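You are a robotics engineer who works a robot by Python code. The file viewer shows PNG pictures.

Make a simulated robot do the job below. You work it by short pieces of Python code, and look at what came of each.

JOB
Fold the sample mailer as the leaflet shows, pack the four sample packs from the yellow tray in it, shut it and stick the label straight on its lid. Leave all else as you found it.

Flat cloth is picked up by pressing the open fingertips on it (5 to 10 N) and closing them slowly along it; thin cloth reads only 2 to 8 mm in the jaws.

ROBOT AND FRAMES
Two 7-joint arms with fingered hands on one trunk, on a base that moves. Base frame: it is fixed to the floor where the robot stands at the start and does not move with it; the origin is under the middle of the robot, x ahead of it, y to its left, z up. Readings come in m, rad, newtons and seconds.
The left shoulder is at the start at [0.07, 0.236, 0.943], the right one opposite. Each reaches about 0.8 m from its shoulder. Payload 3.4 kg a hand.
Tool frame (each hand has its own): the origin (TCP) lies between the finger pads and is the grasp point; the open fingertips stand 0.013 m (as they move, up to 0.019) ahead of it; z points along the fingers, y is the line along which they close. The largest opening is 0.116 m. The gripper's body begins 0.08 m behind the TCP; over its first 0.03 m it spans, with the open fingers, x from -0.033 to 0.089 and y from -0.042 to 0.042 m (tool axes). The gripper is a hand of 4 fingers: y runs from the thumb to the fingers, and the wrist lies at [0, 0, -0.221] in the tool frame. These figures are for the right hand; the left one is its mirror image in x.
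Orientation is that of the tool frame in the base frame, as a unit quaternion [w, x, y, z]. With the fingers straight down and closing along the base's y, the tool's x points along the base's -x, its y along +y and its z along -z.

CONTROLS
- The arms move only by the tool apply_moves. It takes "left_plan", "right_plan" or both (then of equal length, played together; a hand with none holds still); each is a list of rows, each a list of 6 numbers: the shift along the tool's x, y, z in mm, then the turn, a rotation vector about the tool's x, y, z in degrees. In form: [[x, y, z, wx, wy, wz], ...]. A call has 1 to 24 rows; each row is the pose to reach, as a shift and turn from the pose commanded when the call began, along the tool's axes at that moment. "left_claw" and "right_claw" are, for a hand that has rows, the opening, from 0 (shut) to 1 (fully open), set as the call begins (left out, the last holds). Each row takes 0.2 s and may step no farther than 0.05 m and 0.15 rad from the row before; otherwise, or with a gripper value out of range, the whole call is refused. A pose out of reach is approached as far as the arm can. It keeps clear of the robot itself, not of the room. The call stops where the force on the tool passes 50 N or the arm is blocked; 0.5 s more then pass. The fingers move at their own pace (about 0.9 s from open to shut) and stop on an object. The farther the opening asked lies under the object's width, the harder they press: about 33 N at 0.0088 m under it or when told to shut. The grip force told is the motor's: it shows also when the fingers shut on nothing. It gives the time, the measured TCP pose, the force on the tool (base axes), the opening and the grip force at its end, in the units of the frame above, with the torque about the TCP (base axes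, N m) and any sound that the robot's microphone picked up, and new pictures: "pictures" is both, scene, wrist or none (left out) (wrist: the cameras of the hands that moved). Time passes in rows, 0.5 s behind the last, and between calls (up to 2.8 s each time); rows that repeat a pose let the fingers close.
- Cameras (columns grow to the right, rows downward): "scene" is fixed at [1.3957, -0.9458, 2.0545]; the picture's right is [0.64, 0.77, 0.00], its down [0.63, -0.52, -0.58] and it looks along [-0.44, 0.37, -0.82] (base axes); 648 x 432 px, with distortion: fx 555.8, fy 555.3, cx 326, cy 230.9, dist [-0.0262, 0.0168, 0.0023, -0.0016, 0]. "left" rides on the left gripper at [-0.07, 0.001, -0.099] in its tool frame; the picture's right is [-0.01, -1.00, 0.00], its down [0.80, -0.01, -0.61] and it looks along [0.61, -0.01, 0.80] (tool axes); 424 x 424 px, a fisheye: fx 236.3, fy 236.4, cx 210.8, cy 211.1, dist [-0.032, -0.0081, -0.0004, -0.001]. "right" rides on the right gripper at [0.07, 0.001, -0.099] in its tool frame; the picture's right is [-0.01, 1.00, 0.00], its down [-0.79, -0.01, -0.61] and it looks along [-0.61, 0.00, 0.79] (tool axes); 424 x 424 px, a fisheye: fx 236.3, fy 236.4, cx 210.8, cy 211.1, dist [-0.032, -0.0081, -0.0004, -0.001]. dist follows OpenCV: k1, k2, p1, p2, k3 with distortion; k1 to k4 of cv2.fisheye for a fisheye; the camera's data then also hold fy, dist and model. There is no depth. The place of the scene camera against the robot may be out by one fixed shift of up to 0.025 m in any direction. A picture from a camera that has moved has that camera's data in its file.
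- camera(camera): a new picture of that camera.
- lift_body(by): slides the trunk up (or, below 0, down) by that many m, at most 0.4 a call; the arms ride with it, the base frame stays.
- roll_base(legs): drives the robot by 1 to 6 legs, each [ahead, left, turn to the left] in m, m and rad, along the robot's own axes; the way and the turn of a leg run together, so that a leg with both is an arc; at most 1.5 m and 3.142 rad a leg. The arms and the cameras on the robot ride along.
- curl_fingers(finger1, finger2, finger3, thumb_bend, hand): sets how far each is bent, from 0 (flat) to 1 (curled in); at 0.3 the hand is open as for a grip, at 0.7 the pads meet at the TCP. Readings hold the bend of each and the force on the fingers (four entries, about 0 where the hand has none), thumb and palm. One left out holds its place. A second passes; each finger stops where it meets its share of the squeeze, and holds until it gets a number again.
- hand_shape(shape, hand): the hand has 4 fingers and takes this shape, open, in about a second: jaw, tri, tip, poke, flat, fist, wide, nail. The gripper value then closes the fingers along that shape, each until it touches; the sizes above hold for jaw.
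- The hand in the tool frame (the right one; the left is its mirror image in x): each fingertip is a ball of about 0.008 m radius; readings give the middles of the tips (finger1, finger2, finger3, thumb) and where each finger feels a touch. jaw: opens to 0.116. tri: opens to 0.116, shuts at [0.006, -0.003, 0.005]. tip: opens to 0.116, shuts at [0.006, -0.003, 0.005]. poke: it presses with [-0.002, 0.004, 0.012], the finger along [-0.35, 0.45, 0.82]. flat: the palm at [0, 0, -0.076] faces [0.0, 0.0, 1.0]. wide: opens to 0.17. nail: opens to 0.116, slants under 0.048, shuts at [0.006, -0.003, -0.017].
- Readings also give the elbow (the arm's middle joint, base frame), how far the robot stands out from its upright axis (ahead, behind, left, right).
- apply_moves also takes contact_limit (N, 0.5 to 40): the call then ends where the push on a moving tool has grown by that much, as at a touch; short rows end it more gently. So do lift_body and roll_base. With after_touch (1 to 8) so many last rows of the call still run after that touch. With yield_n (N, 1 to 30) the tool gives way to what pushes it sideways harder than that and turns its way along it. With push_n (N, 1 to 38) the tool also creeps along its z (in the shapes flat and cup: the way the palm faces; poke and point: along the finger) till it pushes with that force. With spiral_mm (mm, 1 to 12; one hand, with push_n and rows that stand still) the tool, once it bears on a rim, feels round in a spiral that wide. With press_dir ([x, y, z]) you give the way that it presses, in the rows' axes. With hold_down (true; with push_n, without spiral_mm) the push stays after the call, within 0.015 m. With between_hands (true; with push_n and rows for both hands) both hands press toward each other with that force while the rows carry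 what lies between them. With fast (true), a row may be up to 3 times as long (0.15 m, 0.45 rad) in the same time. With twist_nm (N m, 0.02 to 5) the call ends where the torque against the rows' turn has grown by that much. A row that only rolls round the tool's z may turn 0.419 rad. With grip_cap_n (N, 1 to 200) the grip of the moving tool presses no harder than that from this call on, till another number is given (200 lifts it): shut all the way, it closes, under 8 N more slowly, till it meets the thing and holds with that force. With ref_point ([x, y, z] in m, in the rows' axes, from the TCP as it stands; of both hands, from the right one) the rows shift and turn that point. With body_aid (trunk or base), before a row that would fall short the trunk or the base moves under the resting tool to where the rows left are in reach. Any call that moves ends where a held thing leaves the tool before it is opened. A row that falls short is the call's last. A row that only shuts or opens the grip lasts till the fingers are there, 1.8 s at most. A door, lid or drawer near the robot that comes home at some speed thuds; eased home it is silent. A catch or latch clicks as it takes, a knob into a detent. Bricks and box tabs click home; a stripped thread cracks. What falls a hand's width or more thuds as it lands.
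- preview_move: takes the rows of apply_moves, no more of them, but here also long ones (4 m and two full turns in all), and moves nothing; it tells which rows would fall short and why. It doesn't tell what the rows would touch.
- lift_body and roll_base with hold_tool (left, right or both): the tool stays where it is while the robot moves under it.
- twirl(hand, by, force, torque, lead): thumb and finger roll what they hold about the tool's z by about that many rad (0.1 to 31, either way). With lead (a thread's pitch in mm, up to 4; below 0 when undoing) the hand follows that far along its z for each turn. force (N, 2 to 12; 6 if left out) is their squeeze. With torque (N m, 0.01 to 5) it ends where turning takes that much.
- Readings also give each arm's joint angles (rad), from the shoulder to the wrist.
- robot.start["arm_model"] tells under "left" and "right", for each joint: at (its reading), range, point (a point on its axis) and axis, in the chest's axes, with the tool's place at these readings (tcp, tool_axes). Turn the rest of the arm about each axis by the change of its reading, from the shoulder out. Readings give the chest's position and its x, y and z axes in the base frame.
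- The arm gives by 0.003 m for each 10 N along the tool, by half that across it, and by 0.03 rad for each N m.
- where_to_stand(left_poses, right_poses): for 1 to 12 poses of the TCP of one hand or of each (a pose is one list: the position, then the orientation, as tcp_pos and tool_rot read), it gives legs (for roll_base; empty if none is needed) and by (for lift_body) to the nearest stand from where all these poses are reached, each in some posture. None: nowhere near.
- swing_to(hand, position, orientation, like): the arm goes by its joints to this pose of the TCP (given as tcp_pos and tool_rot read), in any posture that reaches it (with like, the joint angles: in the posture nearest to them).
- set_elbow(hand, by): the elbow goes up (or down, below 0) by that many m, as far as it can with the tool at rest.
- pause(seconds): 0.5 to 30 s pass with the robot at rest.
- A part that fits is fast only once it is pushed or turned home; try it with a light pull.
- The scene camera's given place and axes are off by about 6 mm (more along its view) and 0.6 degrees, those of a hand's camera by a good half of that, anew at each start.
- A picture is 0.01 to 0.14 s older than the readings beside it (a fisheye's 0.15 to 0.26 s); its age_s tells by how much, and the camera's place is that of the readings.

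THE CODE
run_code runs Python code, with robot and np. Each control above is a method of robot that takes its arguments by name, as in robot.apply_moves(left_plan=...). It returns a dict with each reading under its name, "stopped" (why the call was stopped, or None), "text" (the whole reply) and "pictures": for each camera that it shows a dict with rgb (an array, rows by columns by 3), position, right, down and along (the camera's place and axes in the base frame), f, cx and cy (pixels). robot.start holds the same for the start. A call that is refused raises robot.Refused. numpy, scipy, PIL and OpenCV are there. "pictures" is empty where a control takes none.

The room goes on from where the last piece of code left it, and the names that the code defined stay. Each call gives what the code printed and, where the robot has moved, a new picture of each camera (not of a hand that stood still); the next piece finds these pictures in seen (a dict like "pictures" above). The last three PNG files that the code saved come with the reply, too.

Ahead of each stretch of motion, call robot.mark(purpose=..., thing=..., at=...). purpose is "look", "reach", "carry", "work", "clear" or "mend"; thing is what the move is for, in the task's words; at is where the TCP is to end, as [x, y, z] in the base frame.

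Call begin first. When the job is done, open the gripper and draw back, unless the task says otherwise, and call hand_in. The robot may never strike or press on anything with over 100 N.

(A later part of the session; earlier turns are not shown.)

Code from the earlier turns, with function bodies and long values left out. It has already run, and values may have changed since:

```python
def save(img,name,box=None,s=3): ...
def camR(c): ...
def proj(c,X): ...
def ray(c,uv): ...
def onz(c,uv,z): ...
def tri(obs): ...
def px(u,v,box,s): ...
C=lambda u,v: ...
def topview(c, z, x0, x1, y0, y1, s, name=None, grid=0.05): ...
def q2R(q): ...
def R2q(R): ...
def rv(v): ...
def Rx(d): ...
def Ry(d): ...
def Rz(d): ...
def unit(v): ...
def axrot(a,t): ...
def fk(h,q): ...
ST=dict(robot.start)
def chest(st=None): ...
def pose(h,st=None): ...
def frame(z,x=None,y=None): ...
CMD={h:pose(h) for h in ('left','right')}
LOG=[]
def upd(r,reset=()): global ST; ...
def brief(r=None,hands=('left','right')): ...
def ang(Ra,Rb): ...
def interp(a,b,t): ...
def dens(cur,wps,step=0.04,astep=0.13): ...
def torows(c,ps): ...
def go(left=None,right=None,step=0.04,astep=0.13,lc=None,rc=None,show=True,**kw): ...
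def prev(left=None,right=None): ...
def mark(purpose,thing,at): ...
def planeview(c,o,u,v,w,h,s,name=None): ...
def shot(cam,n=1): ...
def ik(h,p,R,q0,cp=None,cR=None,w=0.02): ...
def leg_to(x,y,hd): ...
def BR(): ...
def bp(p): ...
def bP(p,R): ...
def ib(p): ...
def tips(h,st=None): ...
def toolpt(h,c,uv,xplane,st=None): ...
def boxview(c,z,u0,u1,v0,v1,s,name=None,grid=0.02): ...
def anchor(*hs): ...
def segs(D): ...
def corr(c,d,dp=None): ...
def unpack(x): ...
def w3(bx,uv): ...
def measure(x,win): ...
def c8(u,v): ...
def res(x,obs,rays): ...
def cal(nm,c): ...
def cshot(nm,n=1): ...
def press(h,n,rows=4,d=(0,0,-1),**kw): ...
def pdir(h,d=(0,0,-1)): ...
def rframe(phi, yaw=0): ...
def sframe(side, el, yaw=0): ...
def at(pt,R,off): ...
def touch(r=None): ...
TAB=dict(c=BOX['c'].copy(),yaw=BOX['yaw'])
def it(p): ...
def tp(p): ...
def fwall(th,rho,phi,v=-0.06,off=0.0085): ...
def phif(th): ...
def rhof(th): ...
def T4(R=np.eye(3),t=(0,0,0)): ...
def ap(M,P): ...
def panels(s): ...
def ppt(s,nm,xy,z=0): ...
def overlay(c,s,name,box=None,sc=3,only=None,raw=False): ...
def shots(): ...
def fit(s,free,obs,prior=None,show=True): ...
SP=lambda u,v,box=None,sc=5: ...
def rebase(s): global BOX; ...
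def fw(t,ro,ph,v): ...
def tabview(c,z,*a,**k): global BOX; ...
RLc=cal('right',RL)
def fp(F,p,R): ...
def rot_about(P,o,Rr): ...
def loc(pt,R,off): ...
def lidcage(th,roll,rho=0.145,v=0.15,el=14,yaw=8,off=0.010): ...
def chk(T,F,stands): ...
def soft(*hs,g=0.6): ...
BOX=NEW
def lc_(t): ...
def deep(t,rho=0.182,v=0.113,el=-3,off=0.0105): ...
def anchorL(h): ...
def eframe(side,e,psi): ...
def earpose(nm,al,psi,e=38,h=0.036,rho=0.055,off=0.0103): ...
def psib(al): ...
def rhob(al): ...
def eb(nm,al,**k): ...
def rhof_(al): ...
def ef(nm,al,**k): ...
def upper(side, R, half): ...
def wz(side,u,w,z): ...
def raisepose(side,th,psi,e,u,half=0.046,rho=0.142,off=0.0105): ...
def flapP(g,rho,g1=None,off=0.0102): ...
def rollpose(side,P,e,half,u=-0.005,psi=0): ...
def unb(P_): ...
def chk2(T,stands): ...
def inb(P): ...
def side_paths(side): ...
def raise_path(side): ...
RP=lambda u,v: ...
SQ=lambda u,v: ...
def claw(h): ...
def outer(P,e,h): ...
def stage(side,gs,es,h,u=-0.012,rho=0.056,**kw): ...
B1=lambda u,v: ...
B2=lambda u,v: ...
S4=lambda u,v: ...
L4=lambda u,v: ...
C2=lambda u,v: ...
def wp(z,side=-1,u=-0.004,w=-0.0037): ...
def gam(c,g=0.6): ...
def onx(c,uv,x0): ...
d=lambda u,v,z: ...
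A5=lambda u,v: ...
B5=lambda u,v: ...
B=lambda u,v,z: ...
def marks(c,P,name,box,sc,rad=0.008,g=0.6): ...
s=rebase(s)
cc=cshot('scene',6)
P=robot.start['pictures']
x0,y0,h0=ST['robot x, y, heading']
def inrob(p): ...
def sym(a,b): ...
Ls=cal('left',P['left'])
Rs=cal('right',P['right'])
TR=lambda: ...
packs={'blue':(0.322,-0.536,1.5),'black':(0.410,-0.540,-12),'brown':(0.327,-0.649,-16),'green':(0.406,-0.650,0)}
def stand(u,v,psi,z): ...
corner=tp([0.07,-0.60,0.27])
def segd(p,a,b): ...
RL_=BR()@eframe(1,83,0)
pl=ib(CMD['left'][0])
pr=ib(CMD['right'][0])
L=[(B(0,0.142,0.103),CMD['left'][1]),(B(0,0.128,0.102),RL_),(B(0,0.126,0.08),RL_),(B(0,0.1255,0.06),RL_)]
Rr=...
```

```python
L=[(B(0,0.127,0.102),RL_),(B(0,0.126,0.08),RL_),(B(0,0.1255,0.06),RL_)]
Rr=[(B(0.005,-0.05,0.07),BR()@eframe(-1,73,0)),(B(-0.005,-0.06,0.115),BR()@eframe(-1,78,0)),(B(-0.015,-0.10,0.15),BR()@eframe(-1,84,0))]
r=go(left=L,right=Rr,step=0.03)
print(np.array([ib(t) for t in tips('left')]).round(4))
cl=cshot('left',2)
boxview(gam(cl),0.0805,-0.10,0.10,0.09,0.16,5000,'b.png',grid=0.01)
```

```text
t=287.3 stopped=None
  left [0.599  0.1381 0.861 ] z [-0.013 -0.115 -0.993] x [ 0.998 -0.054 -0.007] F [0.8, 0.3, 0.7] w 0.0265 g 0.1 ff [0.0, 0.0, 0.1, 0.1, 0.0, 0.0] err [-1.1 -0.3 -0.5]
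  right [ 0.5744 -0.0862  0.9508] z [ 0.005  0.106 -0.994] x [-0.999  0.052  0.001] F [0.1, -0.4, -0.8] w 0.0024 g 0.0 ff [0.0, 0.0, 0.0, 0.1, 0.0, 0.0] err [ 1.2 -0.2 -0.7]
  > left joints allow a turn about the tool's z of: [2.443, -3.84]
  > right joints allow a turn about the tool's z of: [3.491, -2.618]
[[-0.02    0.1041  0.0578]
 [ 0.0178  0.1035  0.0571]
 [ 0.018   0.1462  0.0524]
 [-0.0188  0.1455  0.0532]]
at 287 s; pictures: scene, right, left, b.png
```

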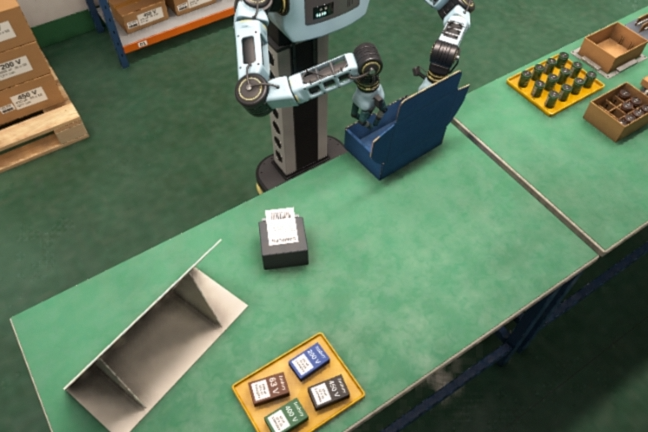

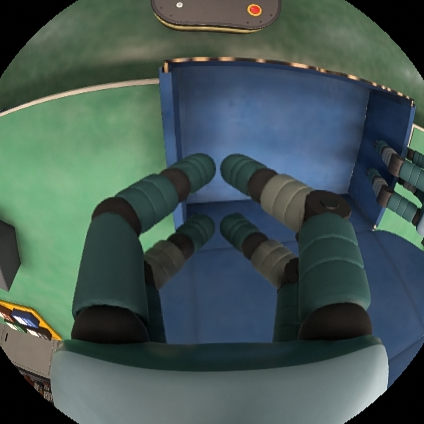

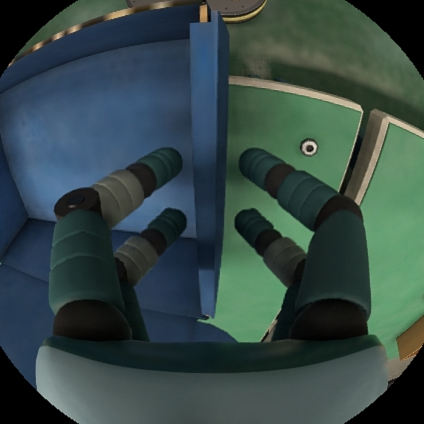

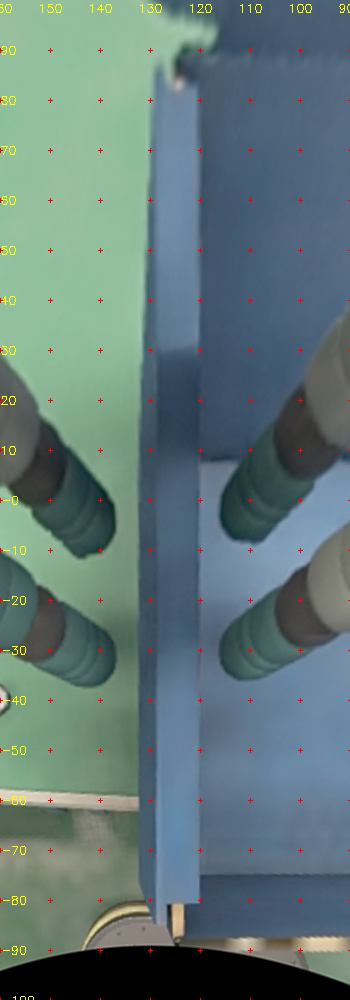

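```python
def RF():
    x,y,h=ST['robot x, y, heading']; return dict(c=np.array([x,y,0.8015]),yaw=np.degrees(h))
def rp(p): F=RF(); return F['c']+Rz(F['yaw'])@np.array(p,float)
def ir(p): F=RF(); return Rz(F['yaw']).T@(np.array(p)-F['c'])
r=go(left=[CMD['left']],lc=0.0,grip_cap_n=15)
print(ir(BOX['c']))
gl=(ib(pose('left')[0]),BR().T@pose('left')[1])   # grasp in box frame
tgt=rp([0.48,-0.13,0]); dlt=tgt-BOX['c']; print(dlt)
pl,Rl=CMD['left']
Rp=Rz(RF()['yaw'])@eframe(-1,89.9,0); pr=rp([0.42,-0.42,0.17])
mark('carry','folded mailer',pl+dlt)
r=go(left=[(pl+dlt*0.15+d(0.01,0,0.001),Rl),(pl+dlt*0.85+d(0.003,0,0.001),Rl),(pl+dlt+[0,0,0.001],Rl)],right=[interp(CMD['right'],(pr,Rp),0.2),interp(CMD['right'],(pr,Rp),0.9),(pr,Rp)],step=0.04,rc=0.7)
def boxfromleft():
    global BOX
    p,R=pose('left'); Rb=R@gl[1].T; yaw=np.degrees(np.arctan2(Rb[1,0],Rb[0,0])); c=p-Rz(yaw)@gl[0]; c[2]=0.8015; BOX=dict(c=c,yaw=yaw)
boxfromleft(); print(it(BOX['c']),BOX['yaw']-TAB['yaw'])
cc=cshot('scene',3); overlay(cc,s,'a.png',(250,40,530,280),4)
```

```text
t=289.1 stopped=None
  left [0.599  0.1382 0.8607] z [-0.013 -0.115 -0.993] x [ 0.998 -0.054 -0.007] F [0.1, 0.1, 0.0] w 0.0069 g 14.4 ff [13.4, 14.4, 14.6, 0.0, 13.3, 0.0] err [-1.1 -0.2 -0.8]
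  > left joints allow a turn about the tool's z of: [2.443, -3.84]
[0.4351 0.0197 0.    ]
[ 0.0291 -0.1536  0.    ]
t=292.3 stopped=None
  left [ 0.6294 -0.0146  0.8614] z [-0.011 -0.114 -0.993] x [ 0.999 -0.054 -0.005] F [0.8, 0.4, 0.5] w 0.0065 g 15.0 ff [13.6, 14.7, 14.5, 0.0, 13.7, 0.0] err [ 0.2  0.6 -1.1]
  right [ 0.5345 -0.4239  0.9694] z [ 0.002  0.002 -1.   ] x [-0.995  0.102 -0.002] F [-0.1, -0.1, 0.3] w 0.0822 g 0.1 ff [0.0, 0.0, 0.0, 0.0, 0.0, 0.0] err [ 1.7 -1.2 -2.1]
  > left joints allow a turn about the tool's z of: [2.618, -3.665]
  > right joints allow a turn about the tool's z of: [4.189, -1.745]
[-0.0926 -0.0731  0.    ] 2.678091372043335
at 292 s; pictures: scene, right, left, a.png
```

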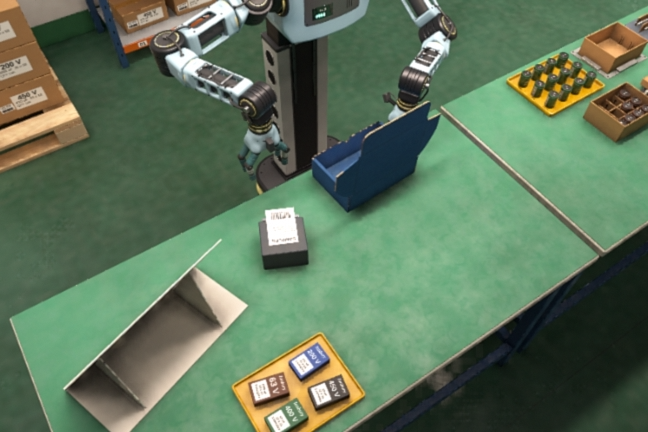

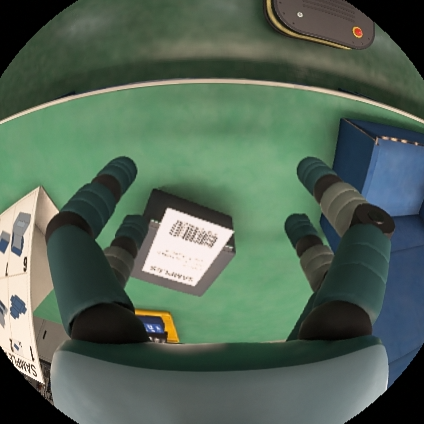

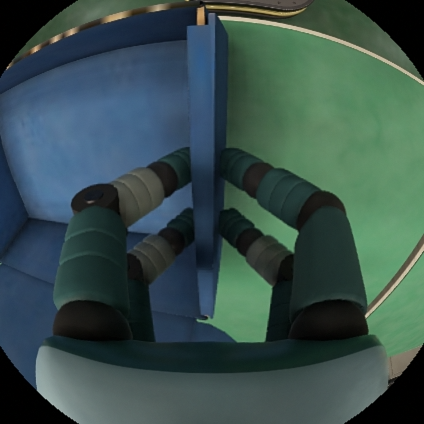

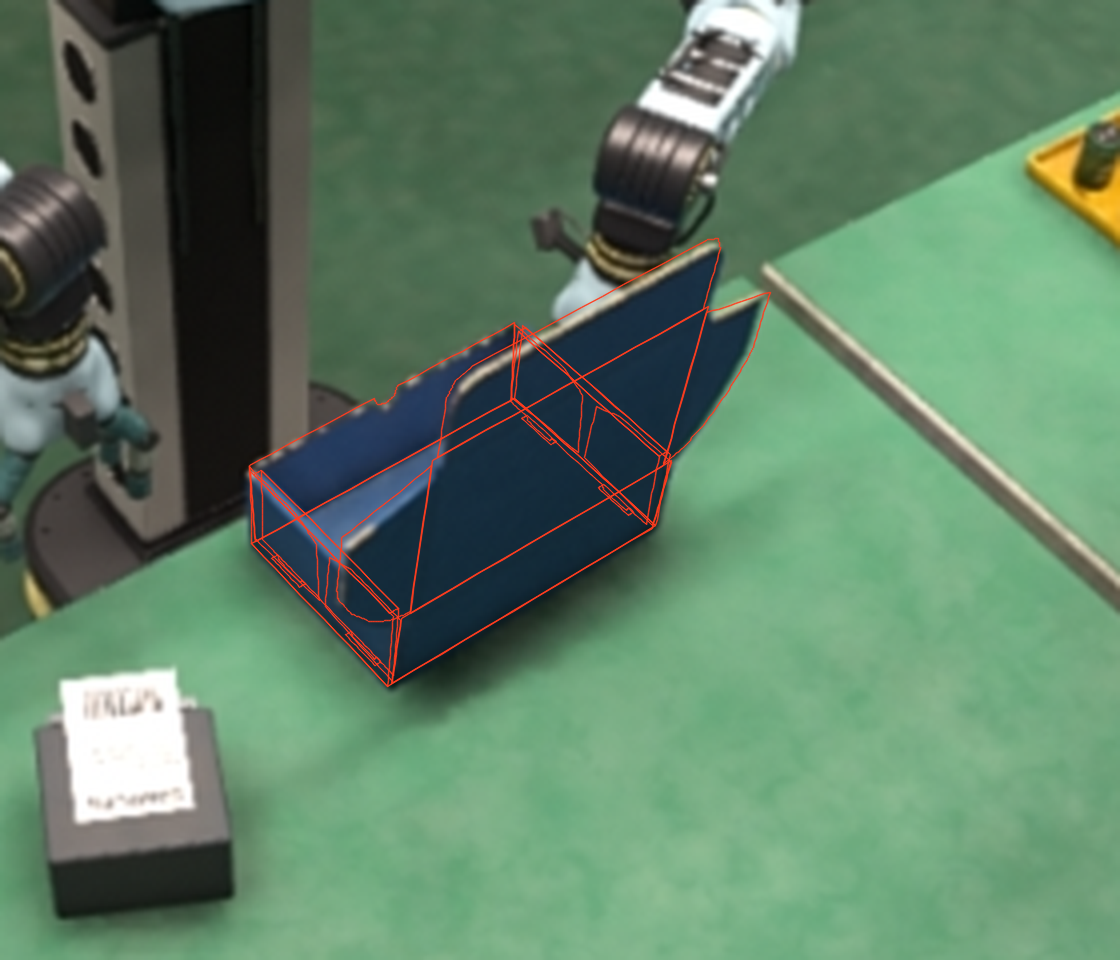

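```python
LB1=cshot('right',6); LS=cshot('scene',8)
save(LB1['rgb'],'a.png',(115,170,255,310),8)
print('elbow R',ir(ST['right_elbow']),'L',ir(ST['left_elbow']),ST['right_joint angles'],ST['chest position'])
def arcposes(leg,n=10):
    x,y,h=ST['robot x, y, heading']; out=[]
    for k in range(n+1):
        t=leg[2]*k/n; a=h+t/2; dd=np.array(leg[:2])*k/n*np.sinc(t/2/np.pi)
        out.append((np.array([x+dd[0]*np.cos(a)-dd[1]*np.sin(a),y+dd[0]*np.sin(a)+dd[1]*np.cos(a),0.8015]),Rz(np.degrees(h+t))))
    return out
g_=tp([-0.245,-0.20,0]); leg=leg_to(g_[0],g_[1],np.radians(TAB['yaw']+30)); print(leg)
for c_,R_ in arcposes(leg):
    f=lambda p: it(c_+R_@np.array(p)).round(3)
    print('elb',f(ir(ST['right_elbow'])),'hand',f(ir(pose('right')[0]))[:2],'col',f([-0.058,-0.105,0])[:2],'baseFL',f([0.22,0.19,0])[:2],'boxR',f([0.40,-0.262,0])[:2])
```

```text
elbow R [ 0.1243 -0.507   0.371 ] L [0.2972 0.2691 0.2346] [0.939, 1.447, -0.894, 1.857, 1.511, -1.635, -1.192] [0.1641, 0.0352, 1.1914]
[0.25390115427434584, -0.3377270446579211, 0.5282895411598215]
elb [-0.451 -0.449  0.371] hand [-0.153 -0.365] col [-0.632 -0.046] baseFL [-0.352  0.247] boxR [-0.174 -0.206]
elb [-0.399 -0.475  0.371] hand [-0.106 -0.375] col [-0.6   -0.083] baseFL [-0.336  0.225] boxR [-0.135 -0.217]
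elb [-0.344 -0.499  0.371] hand [-0.057 -0.383] col [-0.566 -0.117] baseFL [-0.32   0.204] boxR [-0.095 -0.227]
elb [-0.289 -0.519  0.371] hand [-0.008 -0.388] col [-0.531 -0.15 ] baseFL [-0.301  0.184] boxR [-0.054 -0.235]
elb [-0.233 -0.536  0.371] hand [ 0.04  -0.391] col [-0.494 -0.18 ] baseFL [-0.282  0.165] boxR [-0.014 -0.24 ]
elb [-0.176 -0.551  0.371] hand [ 0.089 -0.391] col [-0.455 -0.209] baseFL [-0.262  0.147] boxR [ 0.028 -0.243]
elb [-0.118 -0.562  0.371] hand [ 0.138 -0.389] col [-0.415 -0.236] baseFL [-0.241  0.13 ] boxR [ 0.069 -0.244]
elb [-0.06  -0.571  0.371] hand [ 0.187 -0.384] col [-0.374 -0.26 ] baseFL [-0.22   0.115] boxR [ 0.11  -0.243]
elb [-0.001 -0.576  0.371] hand [ 0.235 -0.376] col [-0.331 -0.282] baseFL [-0.197  0.1  ] boxR [ 0.151 -0.24 ]
elb [ 0.057 -0.578  0.371] hand [ 0.283 -0.366] col [-0.287 -0.302] baseFL [-0.174  0.087] boxR [ 0.192 -0.234]
elb [ 0.116 -0.577  0.371] hand [ 0.331 -0.354] col [-0.243 -0.32 ] baseFL [-0.149  0.075] boxR [ 0.232 -0.227]
at 292 s; pictures: a.png
```

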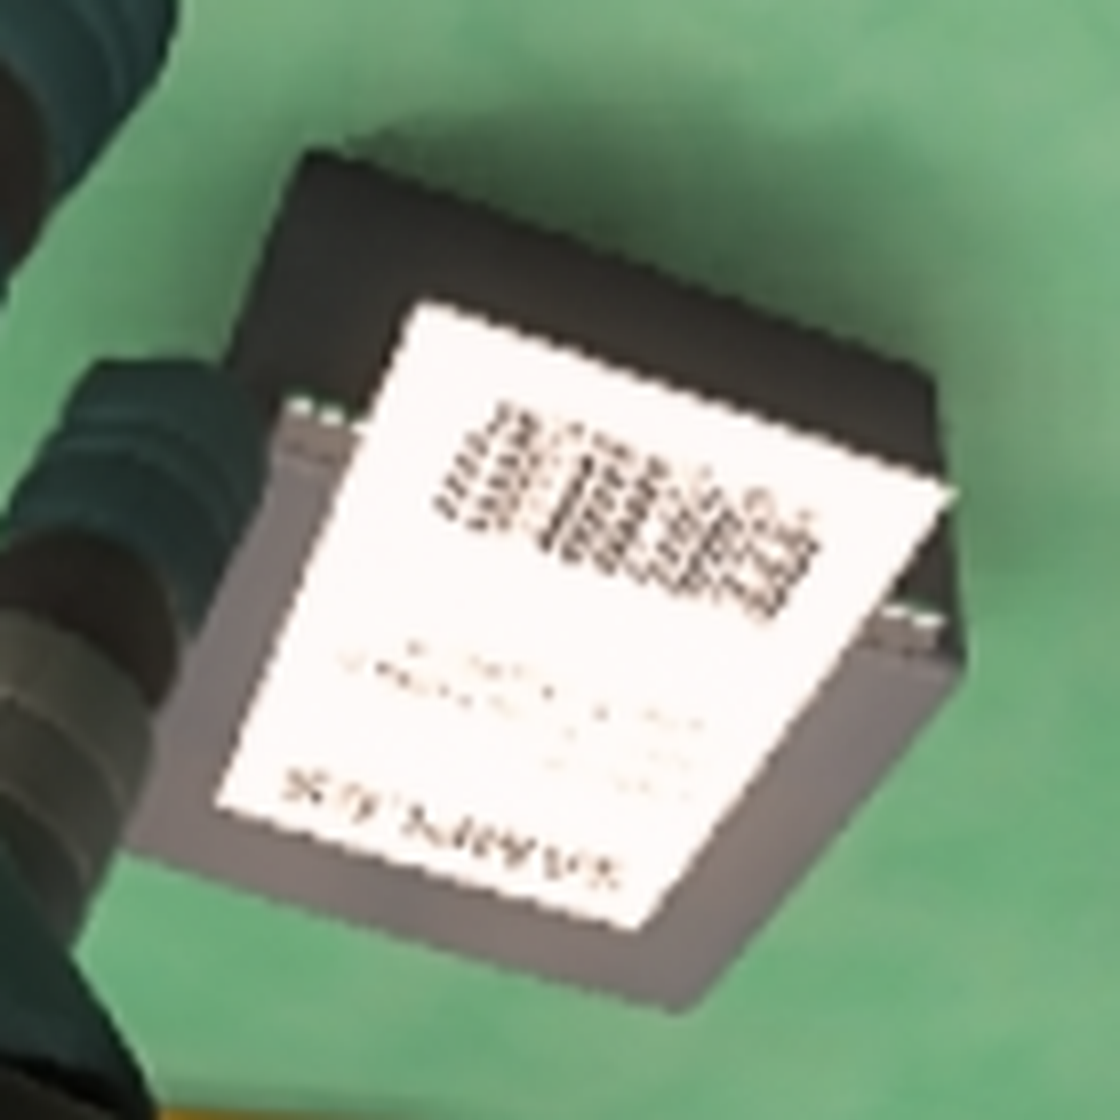

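```python
Pc=[onz(cc,C2(442,481),0.8015+z) for z in (0.22,0.26,0.30,0.34)]
print([it(p).round(3) for p in Pc])
marks(LB1,Pc,'a.png',(0,160,140,424),4,rad=0.003)
marks(RLc,Pc,'b.png',(0,0,424,424),2.5,rad=0.003)
```

```text
[array([ 0.037, -0.586,  0.22 ]), array([ 0.065, -0.594,  0.26 ]), array([ 0.093, -0.602,  0.3  ]), array([ 0.12 , -0.609,  0.34 ])]
at 292 s; pictures: a.png, b.png
```

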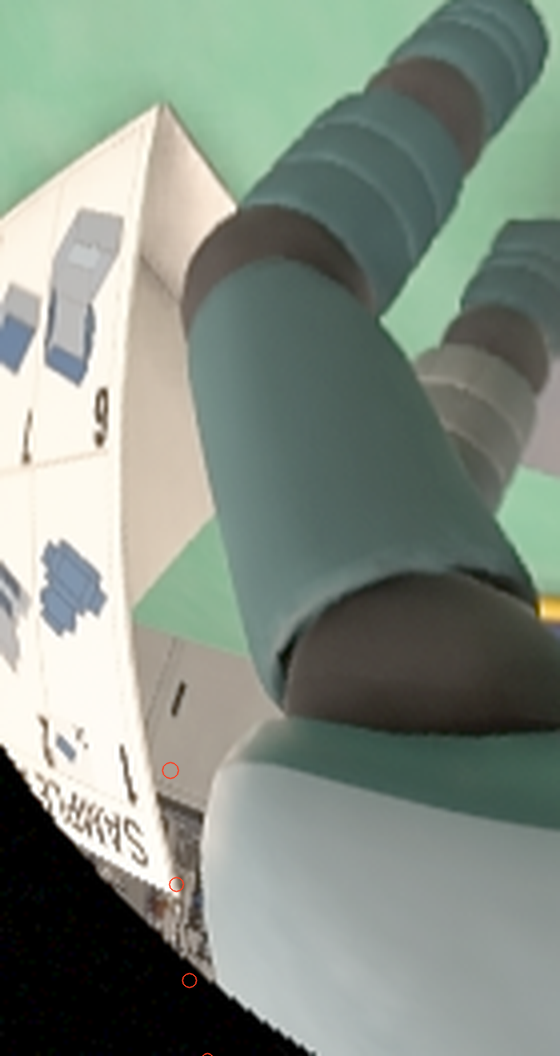

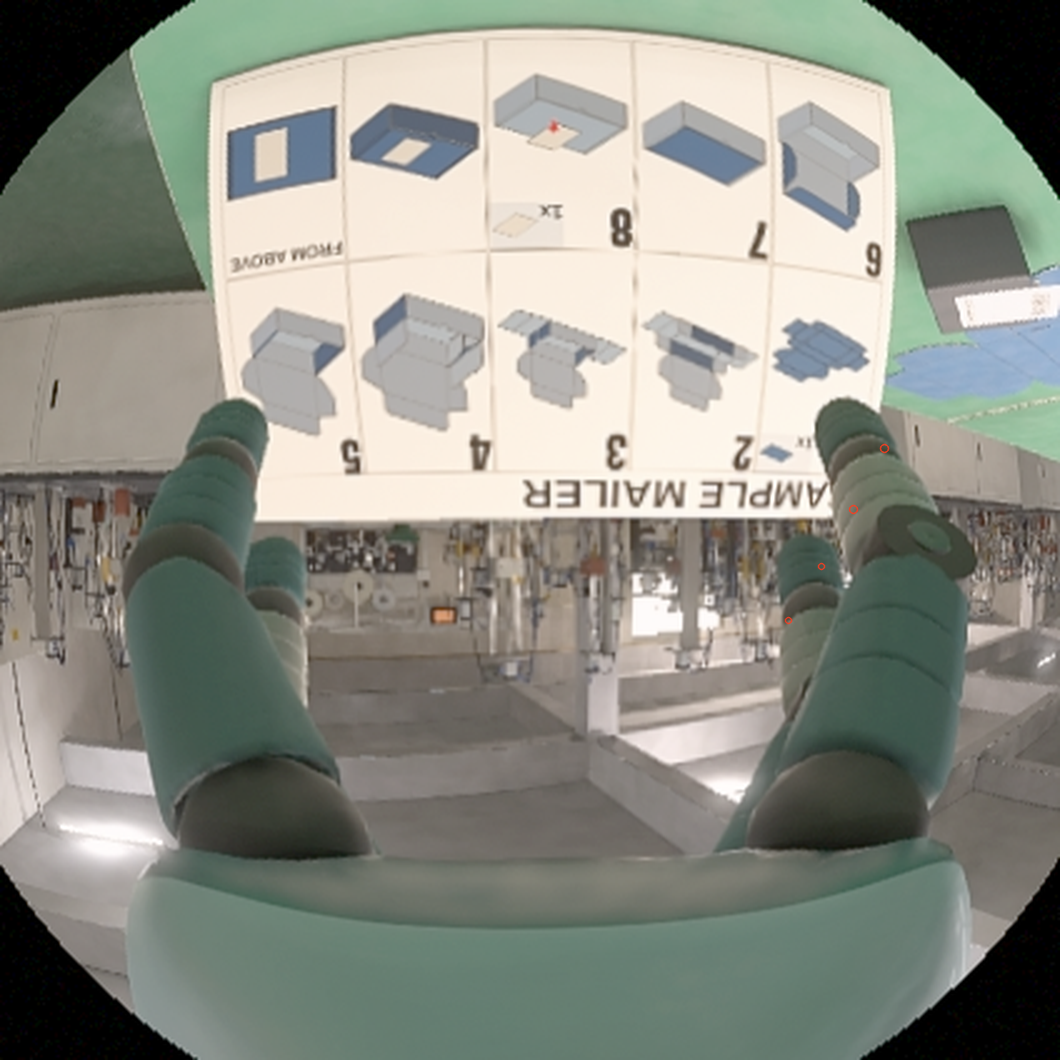

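```python
cor=np.array([0.067,-0.595,0.264]); cor2=np.array([0.199,-0.989,0.264]); cor0=np.array([-0.0745,-0.634,0.0])
SPTS=np.array([cor+(cor2-cor)*t for t in np.linspace(0,0.5,8)]+[cor+(cor0-cor)*t for t in np.linspace(0,1,8)])
def armclear(sh,w):
    D=np.linalg.norm(w-sh); 
    if D>0.579: return None
    ax=(w-sh)/D; a=(0.275**2-0.305**2+D*D)/(2*D); rr=np.sqrt(0.275**2-a*a)
    o=unit(np.cross(ax,[0,0,1])); dn=np.cross(ax,o); best=9
    for sw_ in np.radians(np.arange(-20,91,10)):
        e=sh+ax*a+rr*(o*np.cos(sw_)+dn*np.sin(sw_))
        best=min(best,min(min(segd(p,sh,e),segd(p,e,w)) for p in SPTS))
    return best
def evalst(u,v,psi,z):
    sh=np.array([u,v,z-0.8015])+Rz(psi)@[0.0673,-0.2357,0]; out=[]
    for k,(pu,pv,yw) in packs.items():
        p=np.array([pu,pv,0.023]); dirn=unit([sh[0]-pu,sh[1]-pv,0])
        for tl in np.arange(0,30,1.):
            w=p+0.221*(np.cos(np.radians(tl))*np.array([0,0,1])+np.sin(np.radians(tl))*dirn)
            if np.linalg.norm(w-sh)<0.566: break
        out.append((k,tl,round(min(armclear(sh,w),armclear(sh,w+[0,0,0.1])),3)))
    return sh.round(3),out
for z in (1.19,1.25,1.3):
  for u,v,psi in [(-0.245,-0.2,30),(-0.245,-0.16,30),(-0.245,-0.13,30),(-0.27,-0.2,40),(-0.27,-0.17,40)]:
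    print((u,v,psi,z),evalst(u,v,psi,z))
```

```text
(-0.245, -0.2, 30, 1.19) (array([-0.069, -0.37 ,  0.388]), [('blue', np.float64(0.0), np.float64(0.008)), ('black', np.float64(0.0), np.float64(0.061)), ('brown', np.float64(0.0), np.float64(0.011)), ('green', np.float64(1.0), np.float64(0.072))])
(-0.245, -0.16, 30, 1.19) (array([-0.069, -0.33 ,  0.388]), [('blue', np.float64(0.0), np.float64(0.036)), ('black', np.float64(0.0), np.float64(0.092)), ('brown', np.float64(0.0), np.float64(0.028)), ('green', np.float64(7.0), np.float64(0.082))])
(-0.245, -0.13, 30, 1.19) (array([-0.069, -0.3  ,  0.388]), [('blue', np.float64(0.0), np.float64(0.058)), ('black', np.float64(0.0), np.float64(0.119)), ('brown', np.float64(0.0), np.float64(0.059)), ('green', np.float64(12.0), np.float64(0.095))])
(-0.27, -0.2, 40, 1.19) (array([-0.067, -0.337,  0.388]), [('blue', np.float64(0.0), np.float64(0.031)), ('black', np.float64(0.0), np.float64(0.085)), ('brown', np.float64(0.0), np.float64(0.02)), ('green', np.float64(6.0), np.float64(0.077))])
(-0.27, -0.17, 40, 1.19) (array([-0.067, -0.307,  0.388]), [('blue', np.float64(0.0), np.float64(0.052)), ('black', np.float64(0.0), np.float64(0.111)), ('brown', np.float64(0.0), np.float64(0.05)), ('green', np.float64(10.0), np.float64(0.094))])
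(-0.245, -0.2, 30, 1.25) (array([-0.069, -0.37 ,  0.448]), [('blue', np.float64(0.0), np.float64(0.034)), ('black', np.float64(0.0), np.float64(0.088)), ('brown', np.float64(0.0), np.float64(0.027)), ('green', np.float64(7.0), np.float64(0.073))])
(-0.245, -0.16, 30, 1.25) (array([-0.069, -0.33 ,  0.448]), [('blue', np.float64(0.0), np.float64(0.059)), ('black', np.float64(0.0), np.float64(0.119)), ('brown', np.float64(0.0), np.float64(0.062)), ('green', np.float64(13.0), np.float64(0.089))])
(-0.245, -0.13, 30, 1.25) (array([-0.069, -0.3  ,  0.448]), [('blue', np.float64(0.0), np.float64(0.082)), ('black', np.float64(3.0), np.float64(0.133)), ('brown', np.float64(0.0), np.float64(0.094)), ('green', np.float64(18.0), np.float64(0.102))])
(-0.27, -0.2, 40, 1.25) (array([-0.067, -0.337,  0.448]), [('blue', np.float64(0.0), np.float64(0.054)), ('black', np.float64(0.0), np.float64(0.111)), ('brown', np.float64(0.0), np.float64(0.054)), ('green', np.float64(11.0), np.float64(0.088))])
(-0.27, -0.17, 40, 1.25) (array([-0.067, -0.307,  0.448]), [('blue', np.float64(0.0), np.float64(0.076)), ('black', np.float64(1.0), np.float64(0.134)), ('brown', np.float64(0.0), np.float64(0.086)), ('green', np.float64(16.0), np.float64(0.101))])
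(-0.245, -0.2, 30, 1.3) (array([-0.069, -0.37 ,  0.499]), [('blue', np.float64(0.0), np.float64(0.061)), ('black', np.float64(1.0), np.float64(0.115)), ('brown', np.float64(0.0), np.float64(0.064)), ('green', np.float64(13.0), np.float64(0.087))])
(-0.245, -0.16, 30, 1.3) (array([-0.069, -0.33 ,  0.499]), [('blue', np.float64(0.0), np.float64(0.087)), ('black', np.float64(5.0), np.float64(0.13)), ('brown', np.float64(1.0), np.float64(0.095)), ('green', np.float64(20.0), np.float64(0.101))])
(-0.245, -0.13, 30, 1.3) (array([-0.069, -0.3  ,  0.499]), [('blue', np.float64(0.0), np.float64(0.108)), ('black', np.float64(9.0), np.float64(0.144)), ('brown', np.float64(6.0), np.float64(0.106)), ('green', np.float64(26.0), np.float64(0.111))])
(-0.27, -0.2, 40, 1.3) (array([-0.067, -0.337,  0.499]), [('blue', np.float64(0.0), np.float64(0.082)), ('black', np.float64(4.0), np.float64(0.127)), ('brown', np.float64(0.0), np.float64(0.091)), ('green', np.float64(18.0), np.float64(0.1))])
(-0.27, -0.17, 40, 1.3) (array([-0.067, -0.307,  0.499]), [('blue', np.float64(0.0), np.float64(0.102)), ('black', np.float64(7.0), np.float64(0.142)), ('brown', np.float64(5.0), np.float64(0.102)), ('green', np.float64(24.0), np.float64(0.109))])
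at 292 s; pictures: none, as the robot has not moved
```

```python
g_=tp([-0.245,-0.155,0]); leg=leg_to(g_[0],g_[1],np.radians(TAB['yaw']+30)); print(leg)
c_,R_=arcposes(leg)[-1]
mark('carry','folded mailer',c_+R_@ir(pose('left')[0]))
def roll(legs,**kw):
    before={h:(ir(CMD[h][0]),Rz(-RF()['yaw'])@CMD[h][1]) for h in('left','right')}
    r=upd(robot.roll_base(legs=legs,**kw)); LOG.append(r)
    for h in before:
        if kw.get('hold_tool') in (h,'both'): continue
        CMD[h]=(rp(before[h][0]),Rz(RF()['yaw'])@before[h][1])
    brief(r); print('robot',it(RF()['c']).round(4),RF()['yaw']-TAB['yaw'],ST['chest position']); return r
r=roll([leg])
boxfromleft(); print(it(BOX['c']),BOX['yaw']-TAB['yaw'])
cc=cshot('scene',3); overlay(cc,s,'a.png',(300,120,580,360),4)
```

```text
[0.26558138676740245, -0.29372325918353825, 0.5282895411598215]
t=295.5 stopped=None
  left [ 0.8986 -0.0147  0.8626] z [ 0.048 -0.106 -0.993] x [ 0.89   0.456 -0.005] F [0.4, -0.2, -0.1] w 0.0065 g 14.7 ff [13.7, 14.9, 14.8, 0.0, 13.7, 0.0] err [-2.3  1.1  0.1]
  right [ 1.0226 -0.4147  0.9702] z [ 0.003  0.003 -1.   ] x [-0.91  -0.414 -0.004] F [0.0, -0.4, 0.0] w 0.0822 g 0.0 ff [0.1, 0.1, 0.0, 0.0, 0.0, 0.0] err [ 0.   1.8 -1.3]
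robot [-0.242  -0.1545  0.    ] 29.926114734033824 [0.4683, -0.2061, 1.1923]
[ 0.2373 -0.026   0.    ] 32.90199831353198
at 295 s; pictures: scene, right, left, a.png
```

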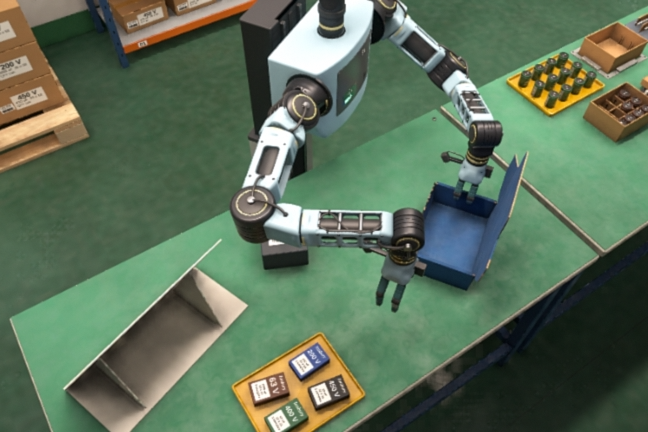

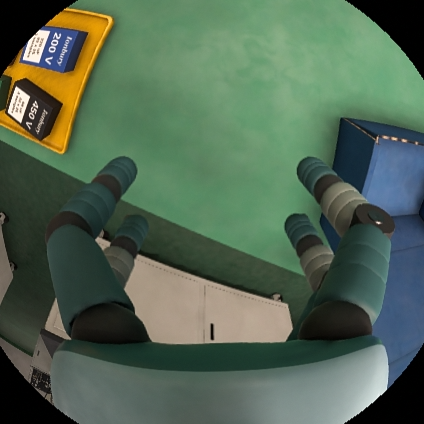

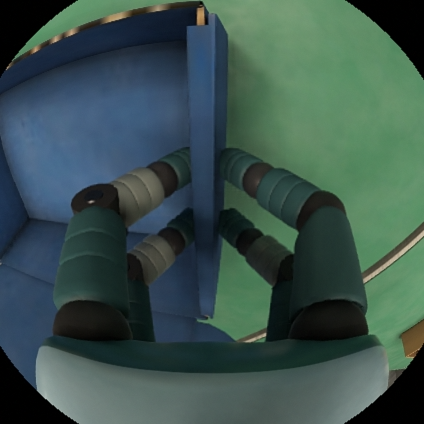

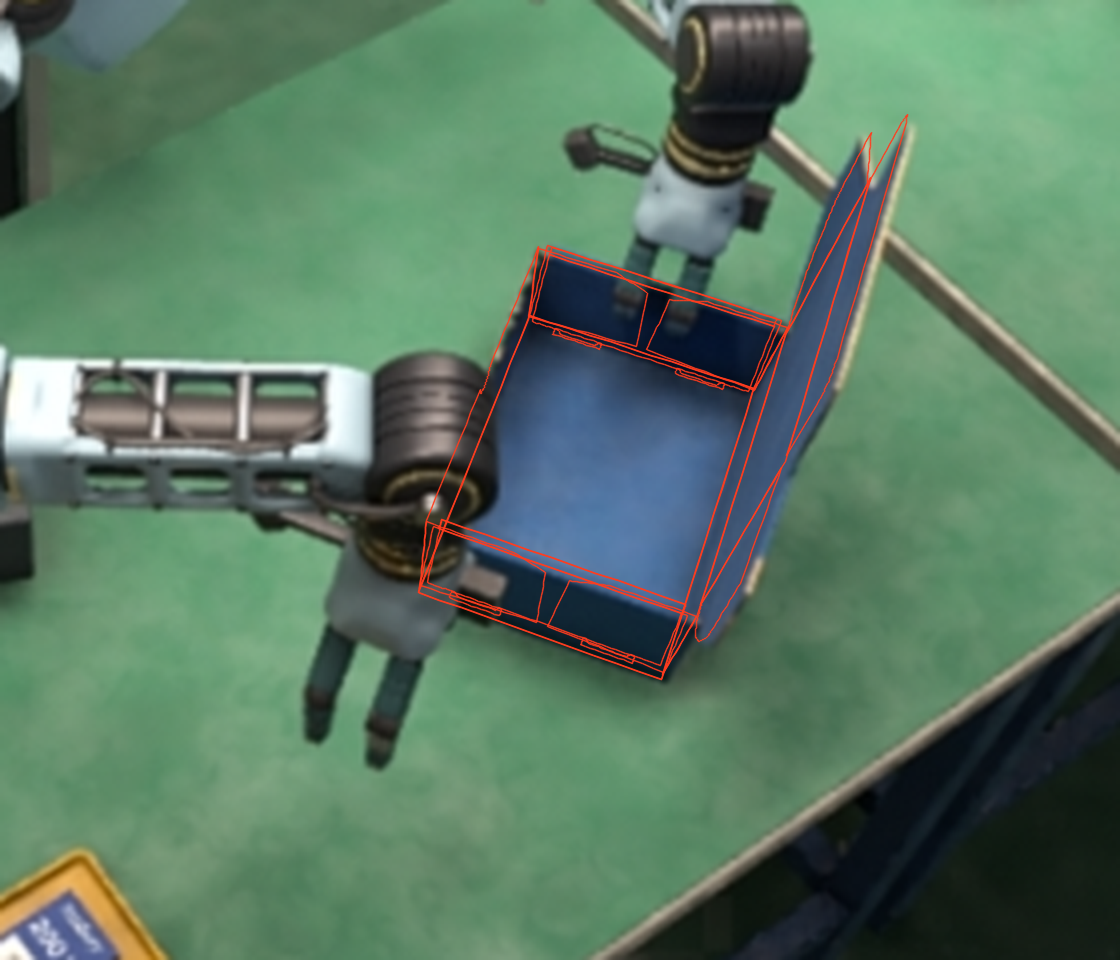

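```python
T1=cshot('right',8); TS=cshot('scene',8)
save(gam(T1,0.7)['rgb'],'a.png',(0,0,130,165),7)
save(gam(TS,0.7)['rgb'],'b.png',(275,325,375,425),11)
```

```text
at 295 s; pictures: a.png, b.png
```

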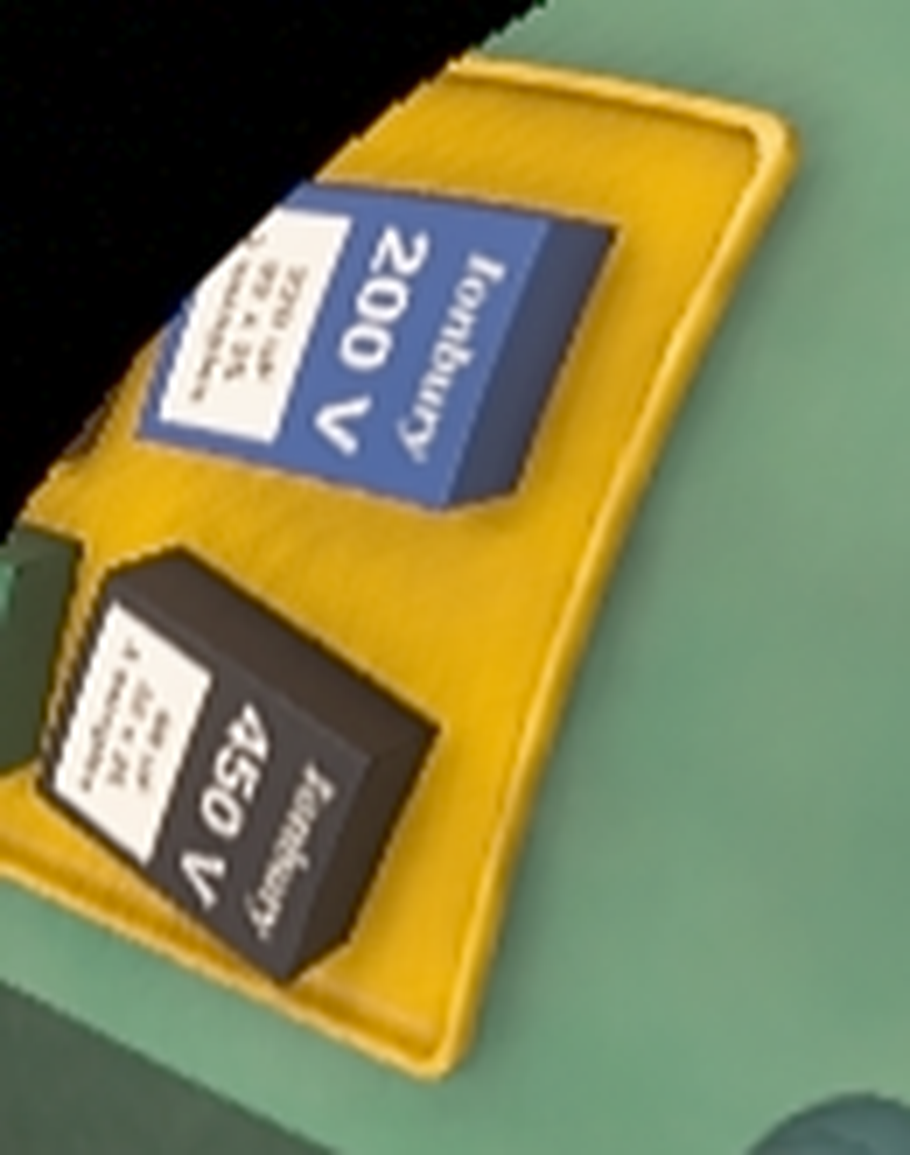

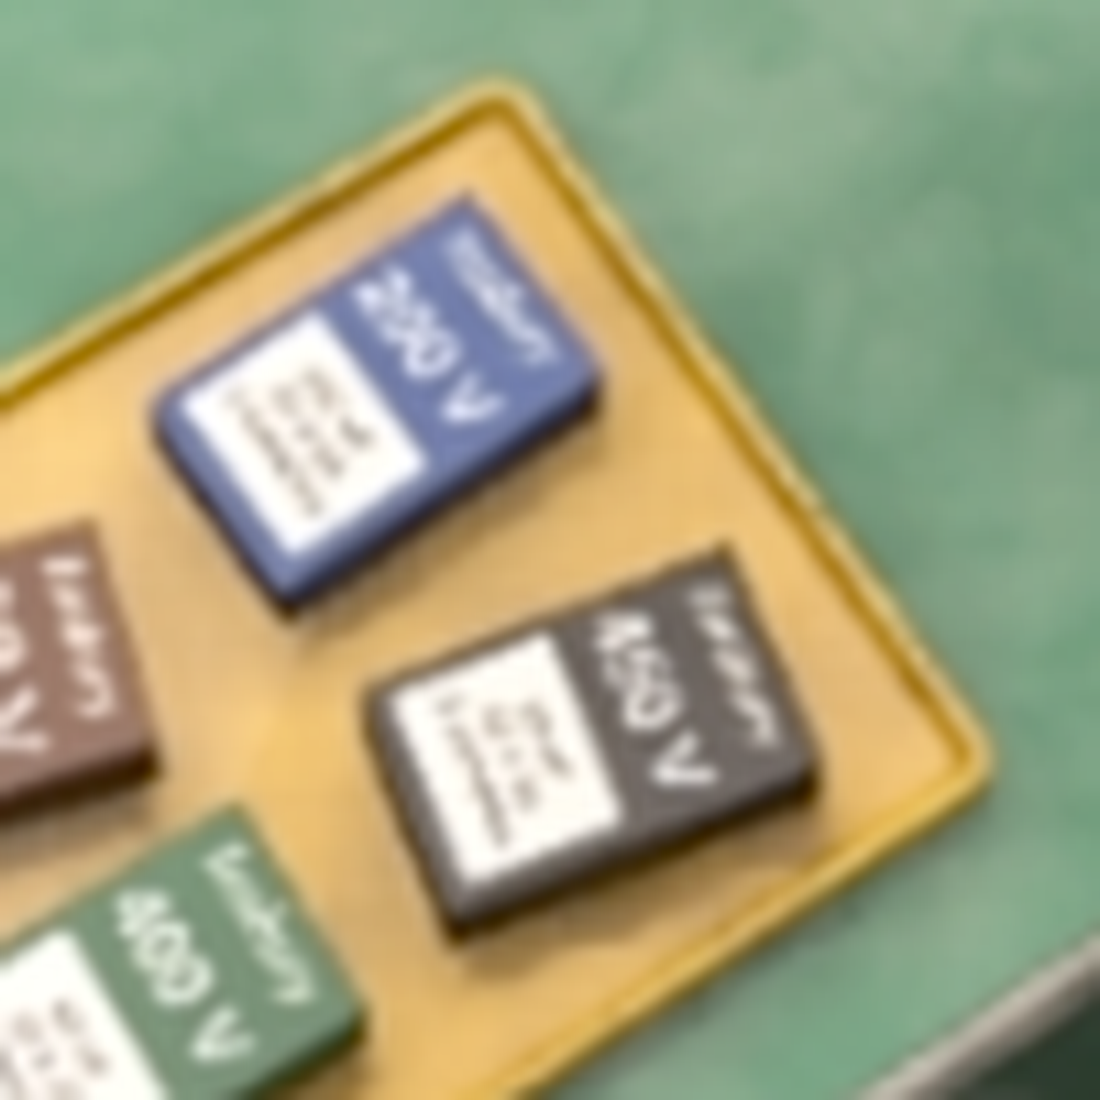

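```python
A1=lambda u,v:px(u,v,(0,0),7); A2=lambda u,v:px(u,v,(275,325),11)
for nm,a1,a2 in [('blue NL top',(553,215),(468,193)),('blue FL top',(443,510),(603,372)),('blue FR top',(137,437),(285,593)),('black NL top',(372,752),(727,540)),('black FL top',(288,987),(818,762)),('black NR top',(108,575),(365,693)),('black FR top',(37,783),(455,915)),('blue white',(351,216),(320,310)),('blue white2',(273,444),(428,465)),('black white',(211,672),(552,633)),('black white2',(145,867),(622,820)),('rim NL',(775,125),(500,88)),('rim FL',(445,1068),(983,765))]:
    X,e=tri([(T1,A1(*a1)),(TS,A2(*a2))]); print(nm,it(X).round(4),e)
for nm,a in [('blue NL bot',(617,230)),('blue FL bot',(518,495)),('black NL bot',(441,727)),('black NR bot',(180,547))]:
    print(nm,[it(onz(T1,A1(*a),0.8015+z)).round(4) for z in (0.002,0.005)])
```

```text
blue NL top [ 0.2931 -0.4947  0.0243] [array([0. , 0.7]), array([-0.3, -0.3])]
blue FL top [ 0.3448 -0.4932  0.0252] [array([-0.1,  0. ]), array([ 0. , -0.1])]
blue FR top [ 0.3476 -0.5763  0.0257] [array([0. , 0.5]), array([-0.2, -0.2])]
black NL top [ 0.39   -0.4929  0.0255] [array([0.1, 0.4]), array([-0.2, -0.1])]
black FL top [ 0.4405 -0.5033  0.025 ] [array([-0.4, -0.6]), array([ 0.5, -0. ])]
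black NR top [ 0.3752 -0.574   0.0258] [array([0. , 0.4]), array([-0.2, -0.2])]
black FR top [ 0.4232 -0.5846  0.0257] [array([0.3, 1. ]), array([-0.7, -0.3])]
blue white [ 0.2994 -0.5367  0.0278] [array([-0. ,  0.6]), array([-0.2, -0.3])]
blue white2 [ 0.3418 -0.5361  0.0269] [array([-0. ,  0.1]), array([-0. , -0.1])]
black white [ 0.3863 -0.5354  0.0275] [array([0.2, 0.7]), array([-0.4, -0.2])]
black white2 [ 0.4281 -0.5448  0.0278] [array([-0.1, -0. ]), array([ 0.1, -0. ])]
rim NL [ 0.27  -0.471  0.008] [array([-0. ,  0.7]), array([-0.3, -0.3])]
rim FL [ 0.4552 -0.4712  0.007 ] [array([-0.2, -0.2]), array([ 0.2, -0.1])]
blue NL bot [array([ 0.2941, -0.4943,  0.002 ]), array([ 0.2938, -0.4926,  0.005 ])]
blue FL bot [array([ 0.3448, -0.492 ,  0.002 ]), array([ 0.344 , -0.4903,  0.005 ])]
black NL bot [array([ 0.3912, -0.4929,  0.002 ]), array([ 0.3899, -0.4912,  0.005 ])]
black NR bot [array([ 0.3744, -0.5754,  0.002 ]), array([ 0.3733, -0.5727,  0.005 ])]
at 295 s; pictures: none, as the robot has not moved
```

```python
print(ST['right_fingertips'])
packs={'blue':(0.3205,-0.5355,1.9),'black':(0.4072,-0.5387,-11.2),'brown':(0.3245,-0.6495,-16),'green':(0.404,-0.651,-0.7)}
def vh(tilt): return Ry(-tilt)@eframe(-1,90,0)     # hand down, fingers leaning forward by tilt
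print(vh(8).round(2))
TO=np.array([0,0,0.007])
def ppose(k,z,tilt):
    u,v,yw=packs[k]; return loc(tp([u,v,z]),TR()@Rz(yw)@vh(tilt),TO)
def elb(): 
    e=it(ST['right_elbow']); print('elbow',e.round(3),'clear %.3f'%min(np.linalg.norm(e-p) for p in SPTS),'q',ST['right_joint angles'],'chest',ST['chest position'][2])
H=ppose('black',0.07,8)
W=[(tp([0.405,-0.43,0.145]),interp(CMD['right'],H,0.55)[1]),H]
prev(right=W+[ppose('black',0.0175,8)])
mark('reach','black sample pack',ppose('black',0.0175,8)[0])
r=go(right=W,step=0.04,rc=0.094/0.116); elb()
cr=cshot('right',3); tabview(gam(cr,0.7),0.026,0.33,0.48,-0.70,-0.45,4500,'a.png',grid=0.01)
print(np.array([it(t) for t in tips('right')]).round(4))
```

```text
[[0.0191, 0.0479, 0.0057], [-0.0187, 0.0485, 0.0055], [-0.019, -0.0489, 0.0055], [0.0184, -0.0487, 0.0046]]
[[-0.99 -0.    0.14]
 [ 0.    1.    0.  ]
 [-0.14  0.   -0.99]]
every row is in reach
right fingertips at the last pose, as now bent (base frame): [[1.072, -0.6, 0.816], [1.108, -0.61, 0.822], [1.081, -0.702, 0.822], [1.044, -0.692, 0.816]]
t=297.9 stopped=None
  right [ 1.0757 -0.6504  0.8747] z [ 0.135 -0.042 -0.99 ] x [-0.949  0.281 -0.141] F [0.1, -1.1, -0.1] w 0.0949 g 0.0 ff [0.0, 0.0, 0.0, 0.1, 0.1, 0.0] err [ 1.5  1.9 -3.7]
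  > right joints allow a turn about the tool's z of: [4.189, -1.745]
elbow [ 0.086 -0.553  0.391] clear 0.135 q [0.691, 1.634, -1.058, 1.307, 1.66, -1.098, -1.175] chest 1.1911
[[ 0.4006 -0.479   0.0655]
 [ 0.4372 -0.4857  0.0705]
 [ 0.4163 -0.5942  0.0706]
 [ 0.3787 -0.5862  0.0656]]
at 298 s; pictures: scene, right, a.png
```

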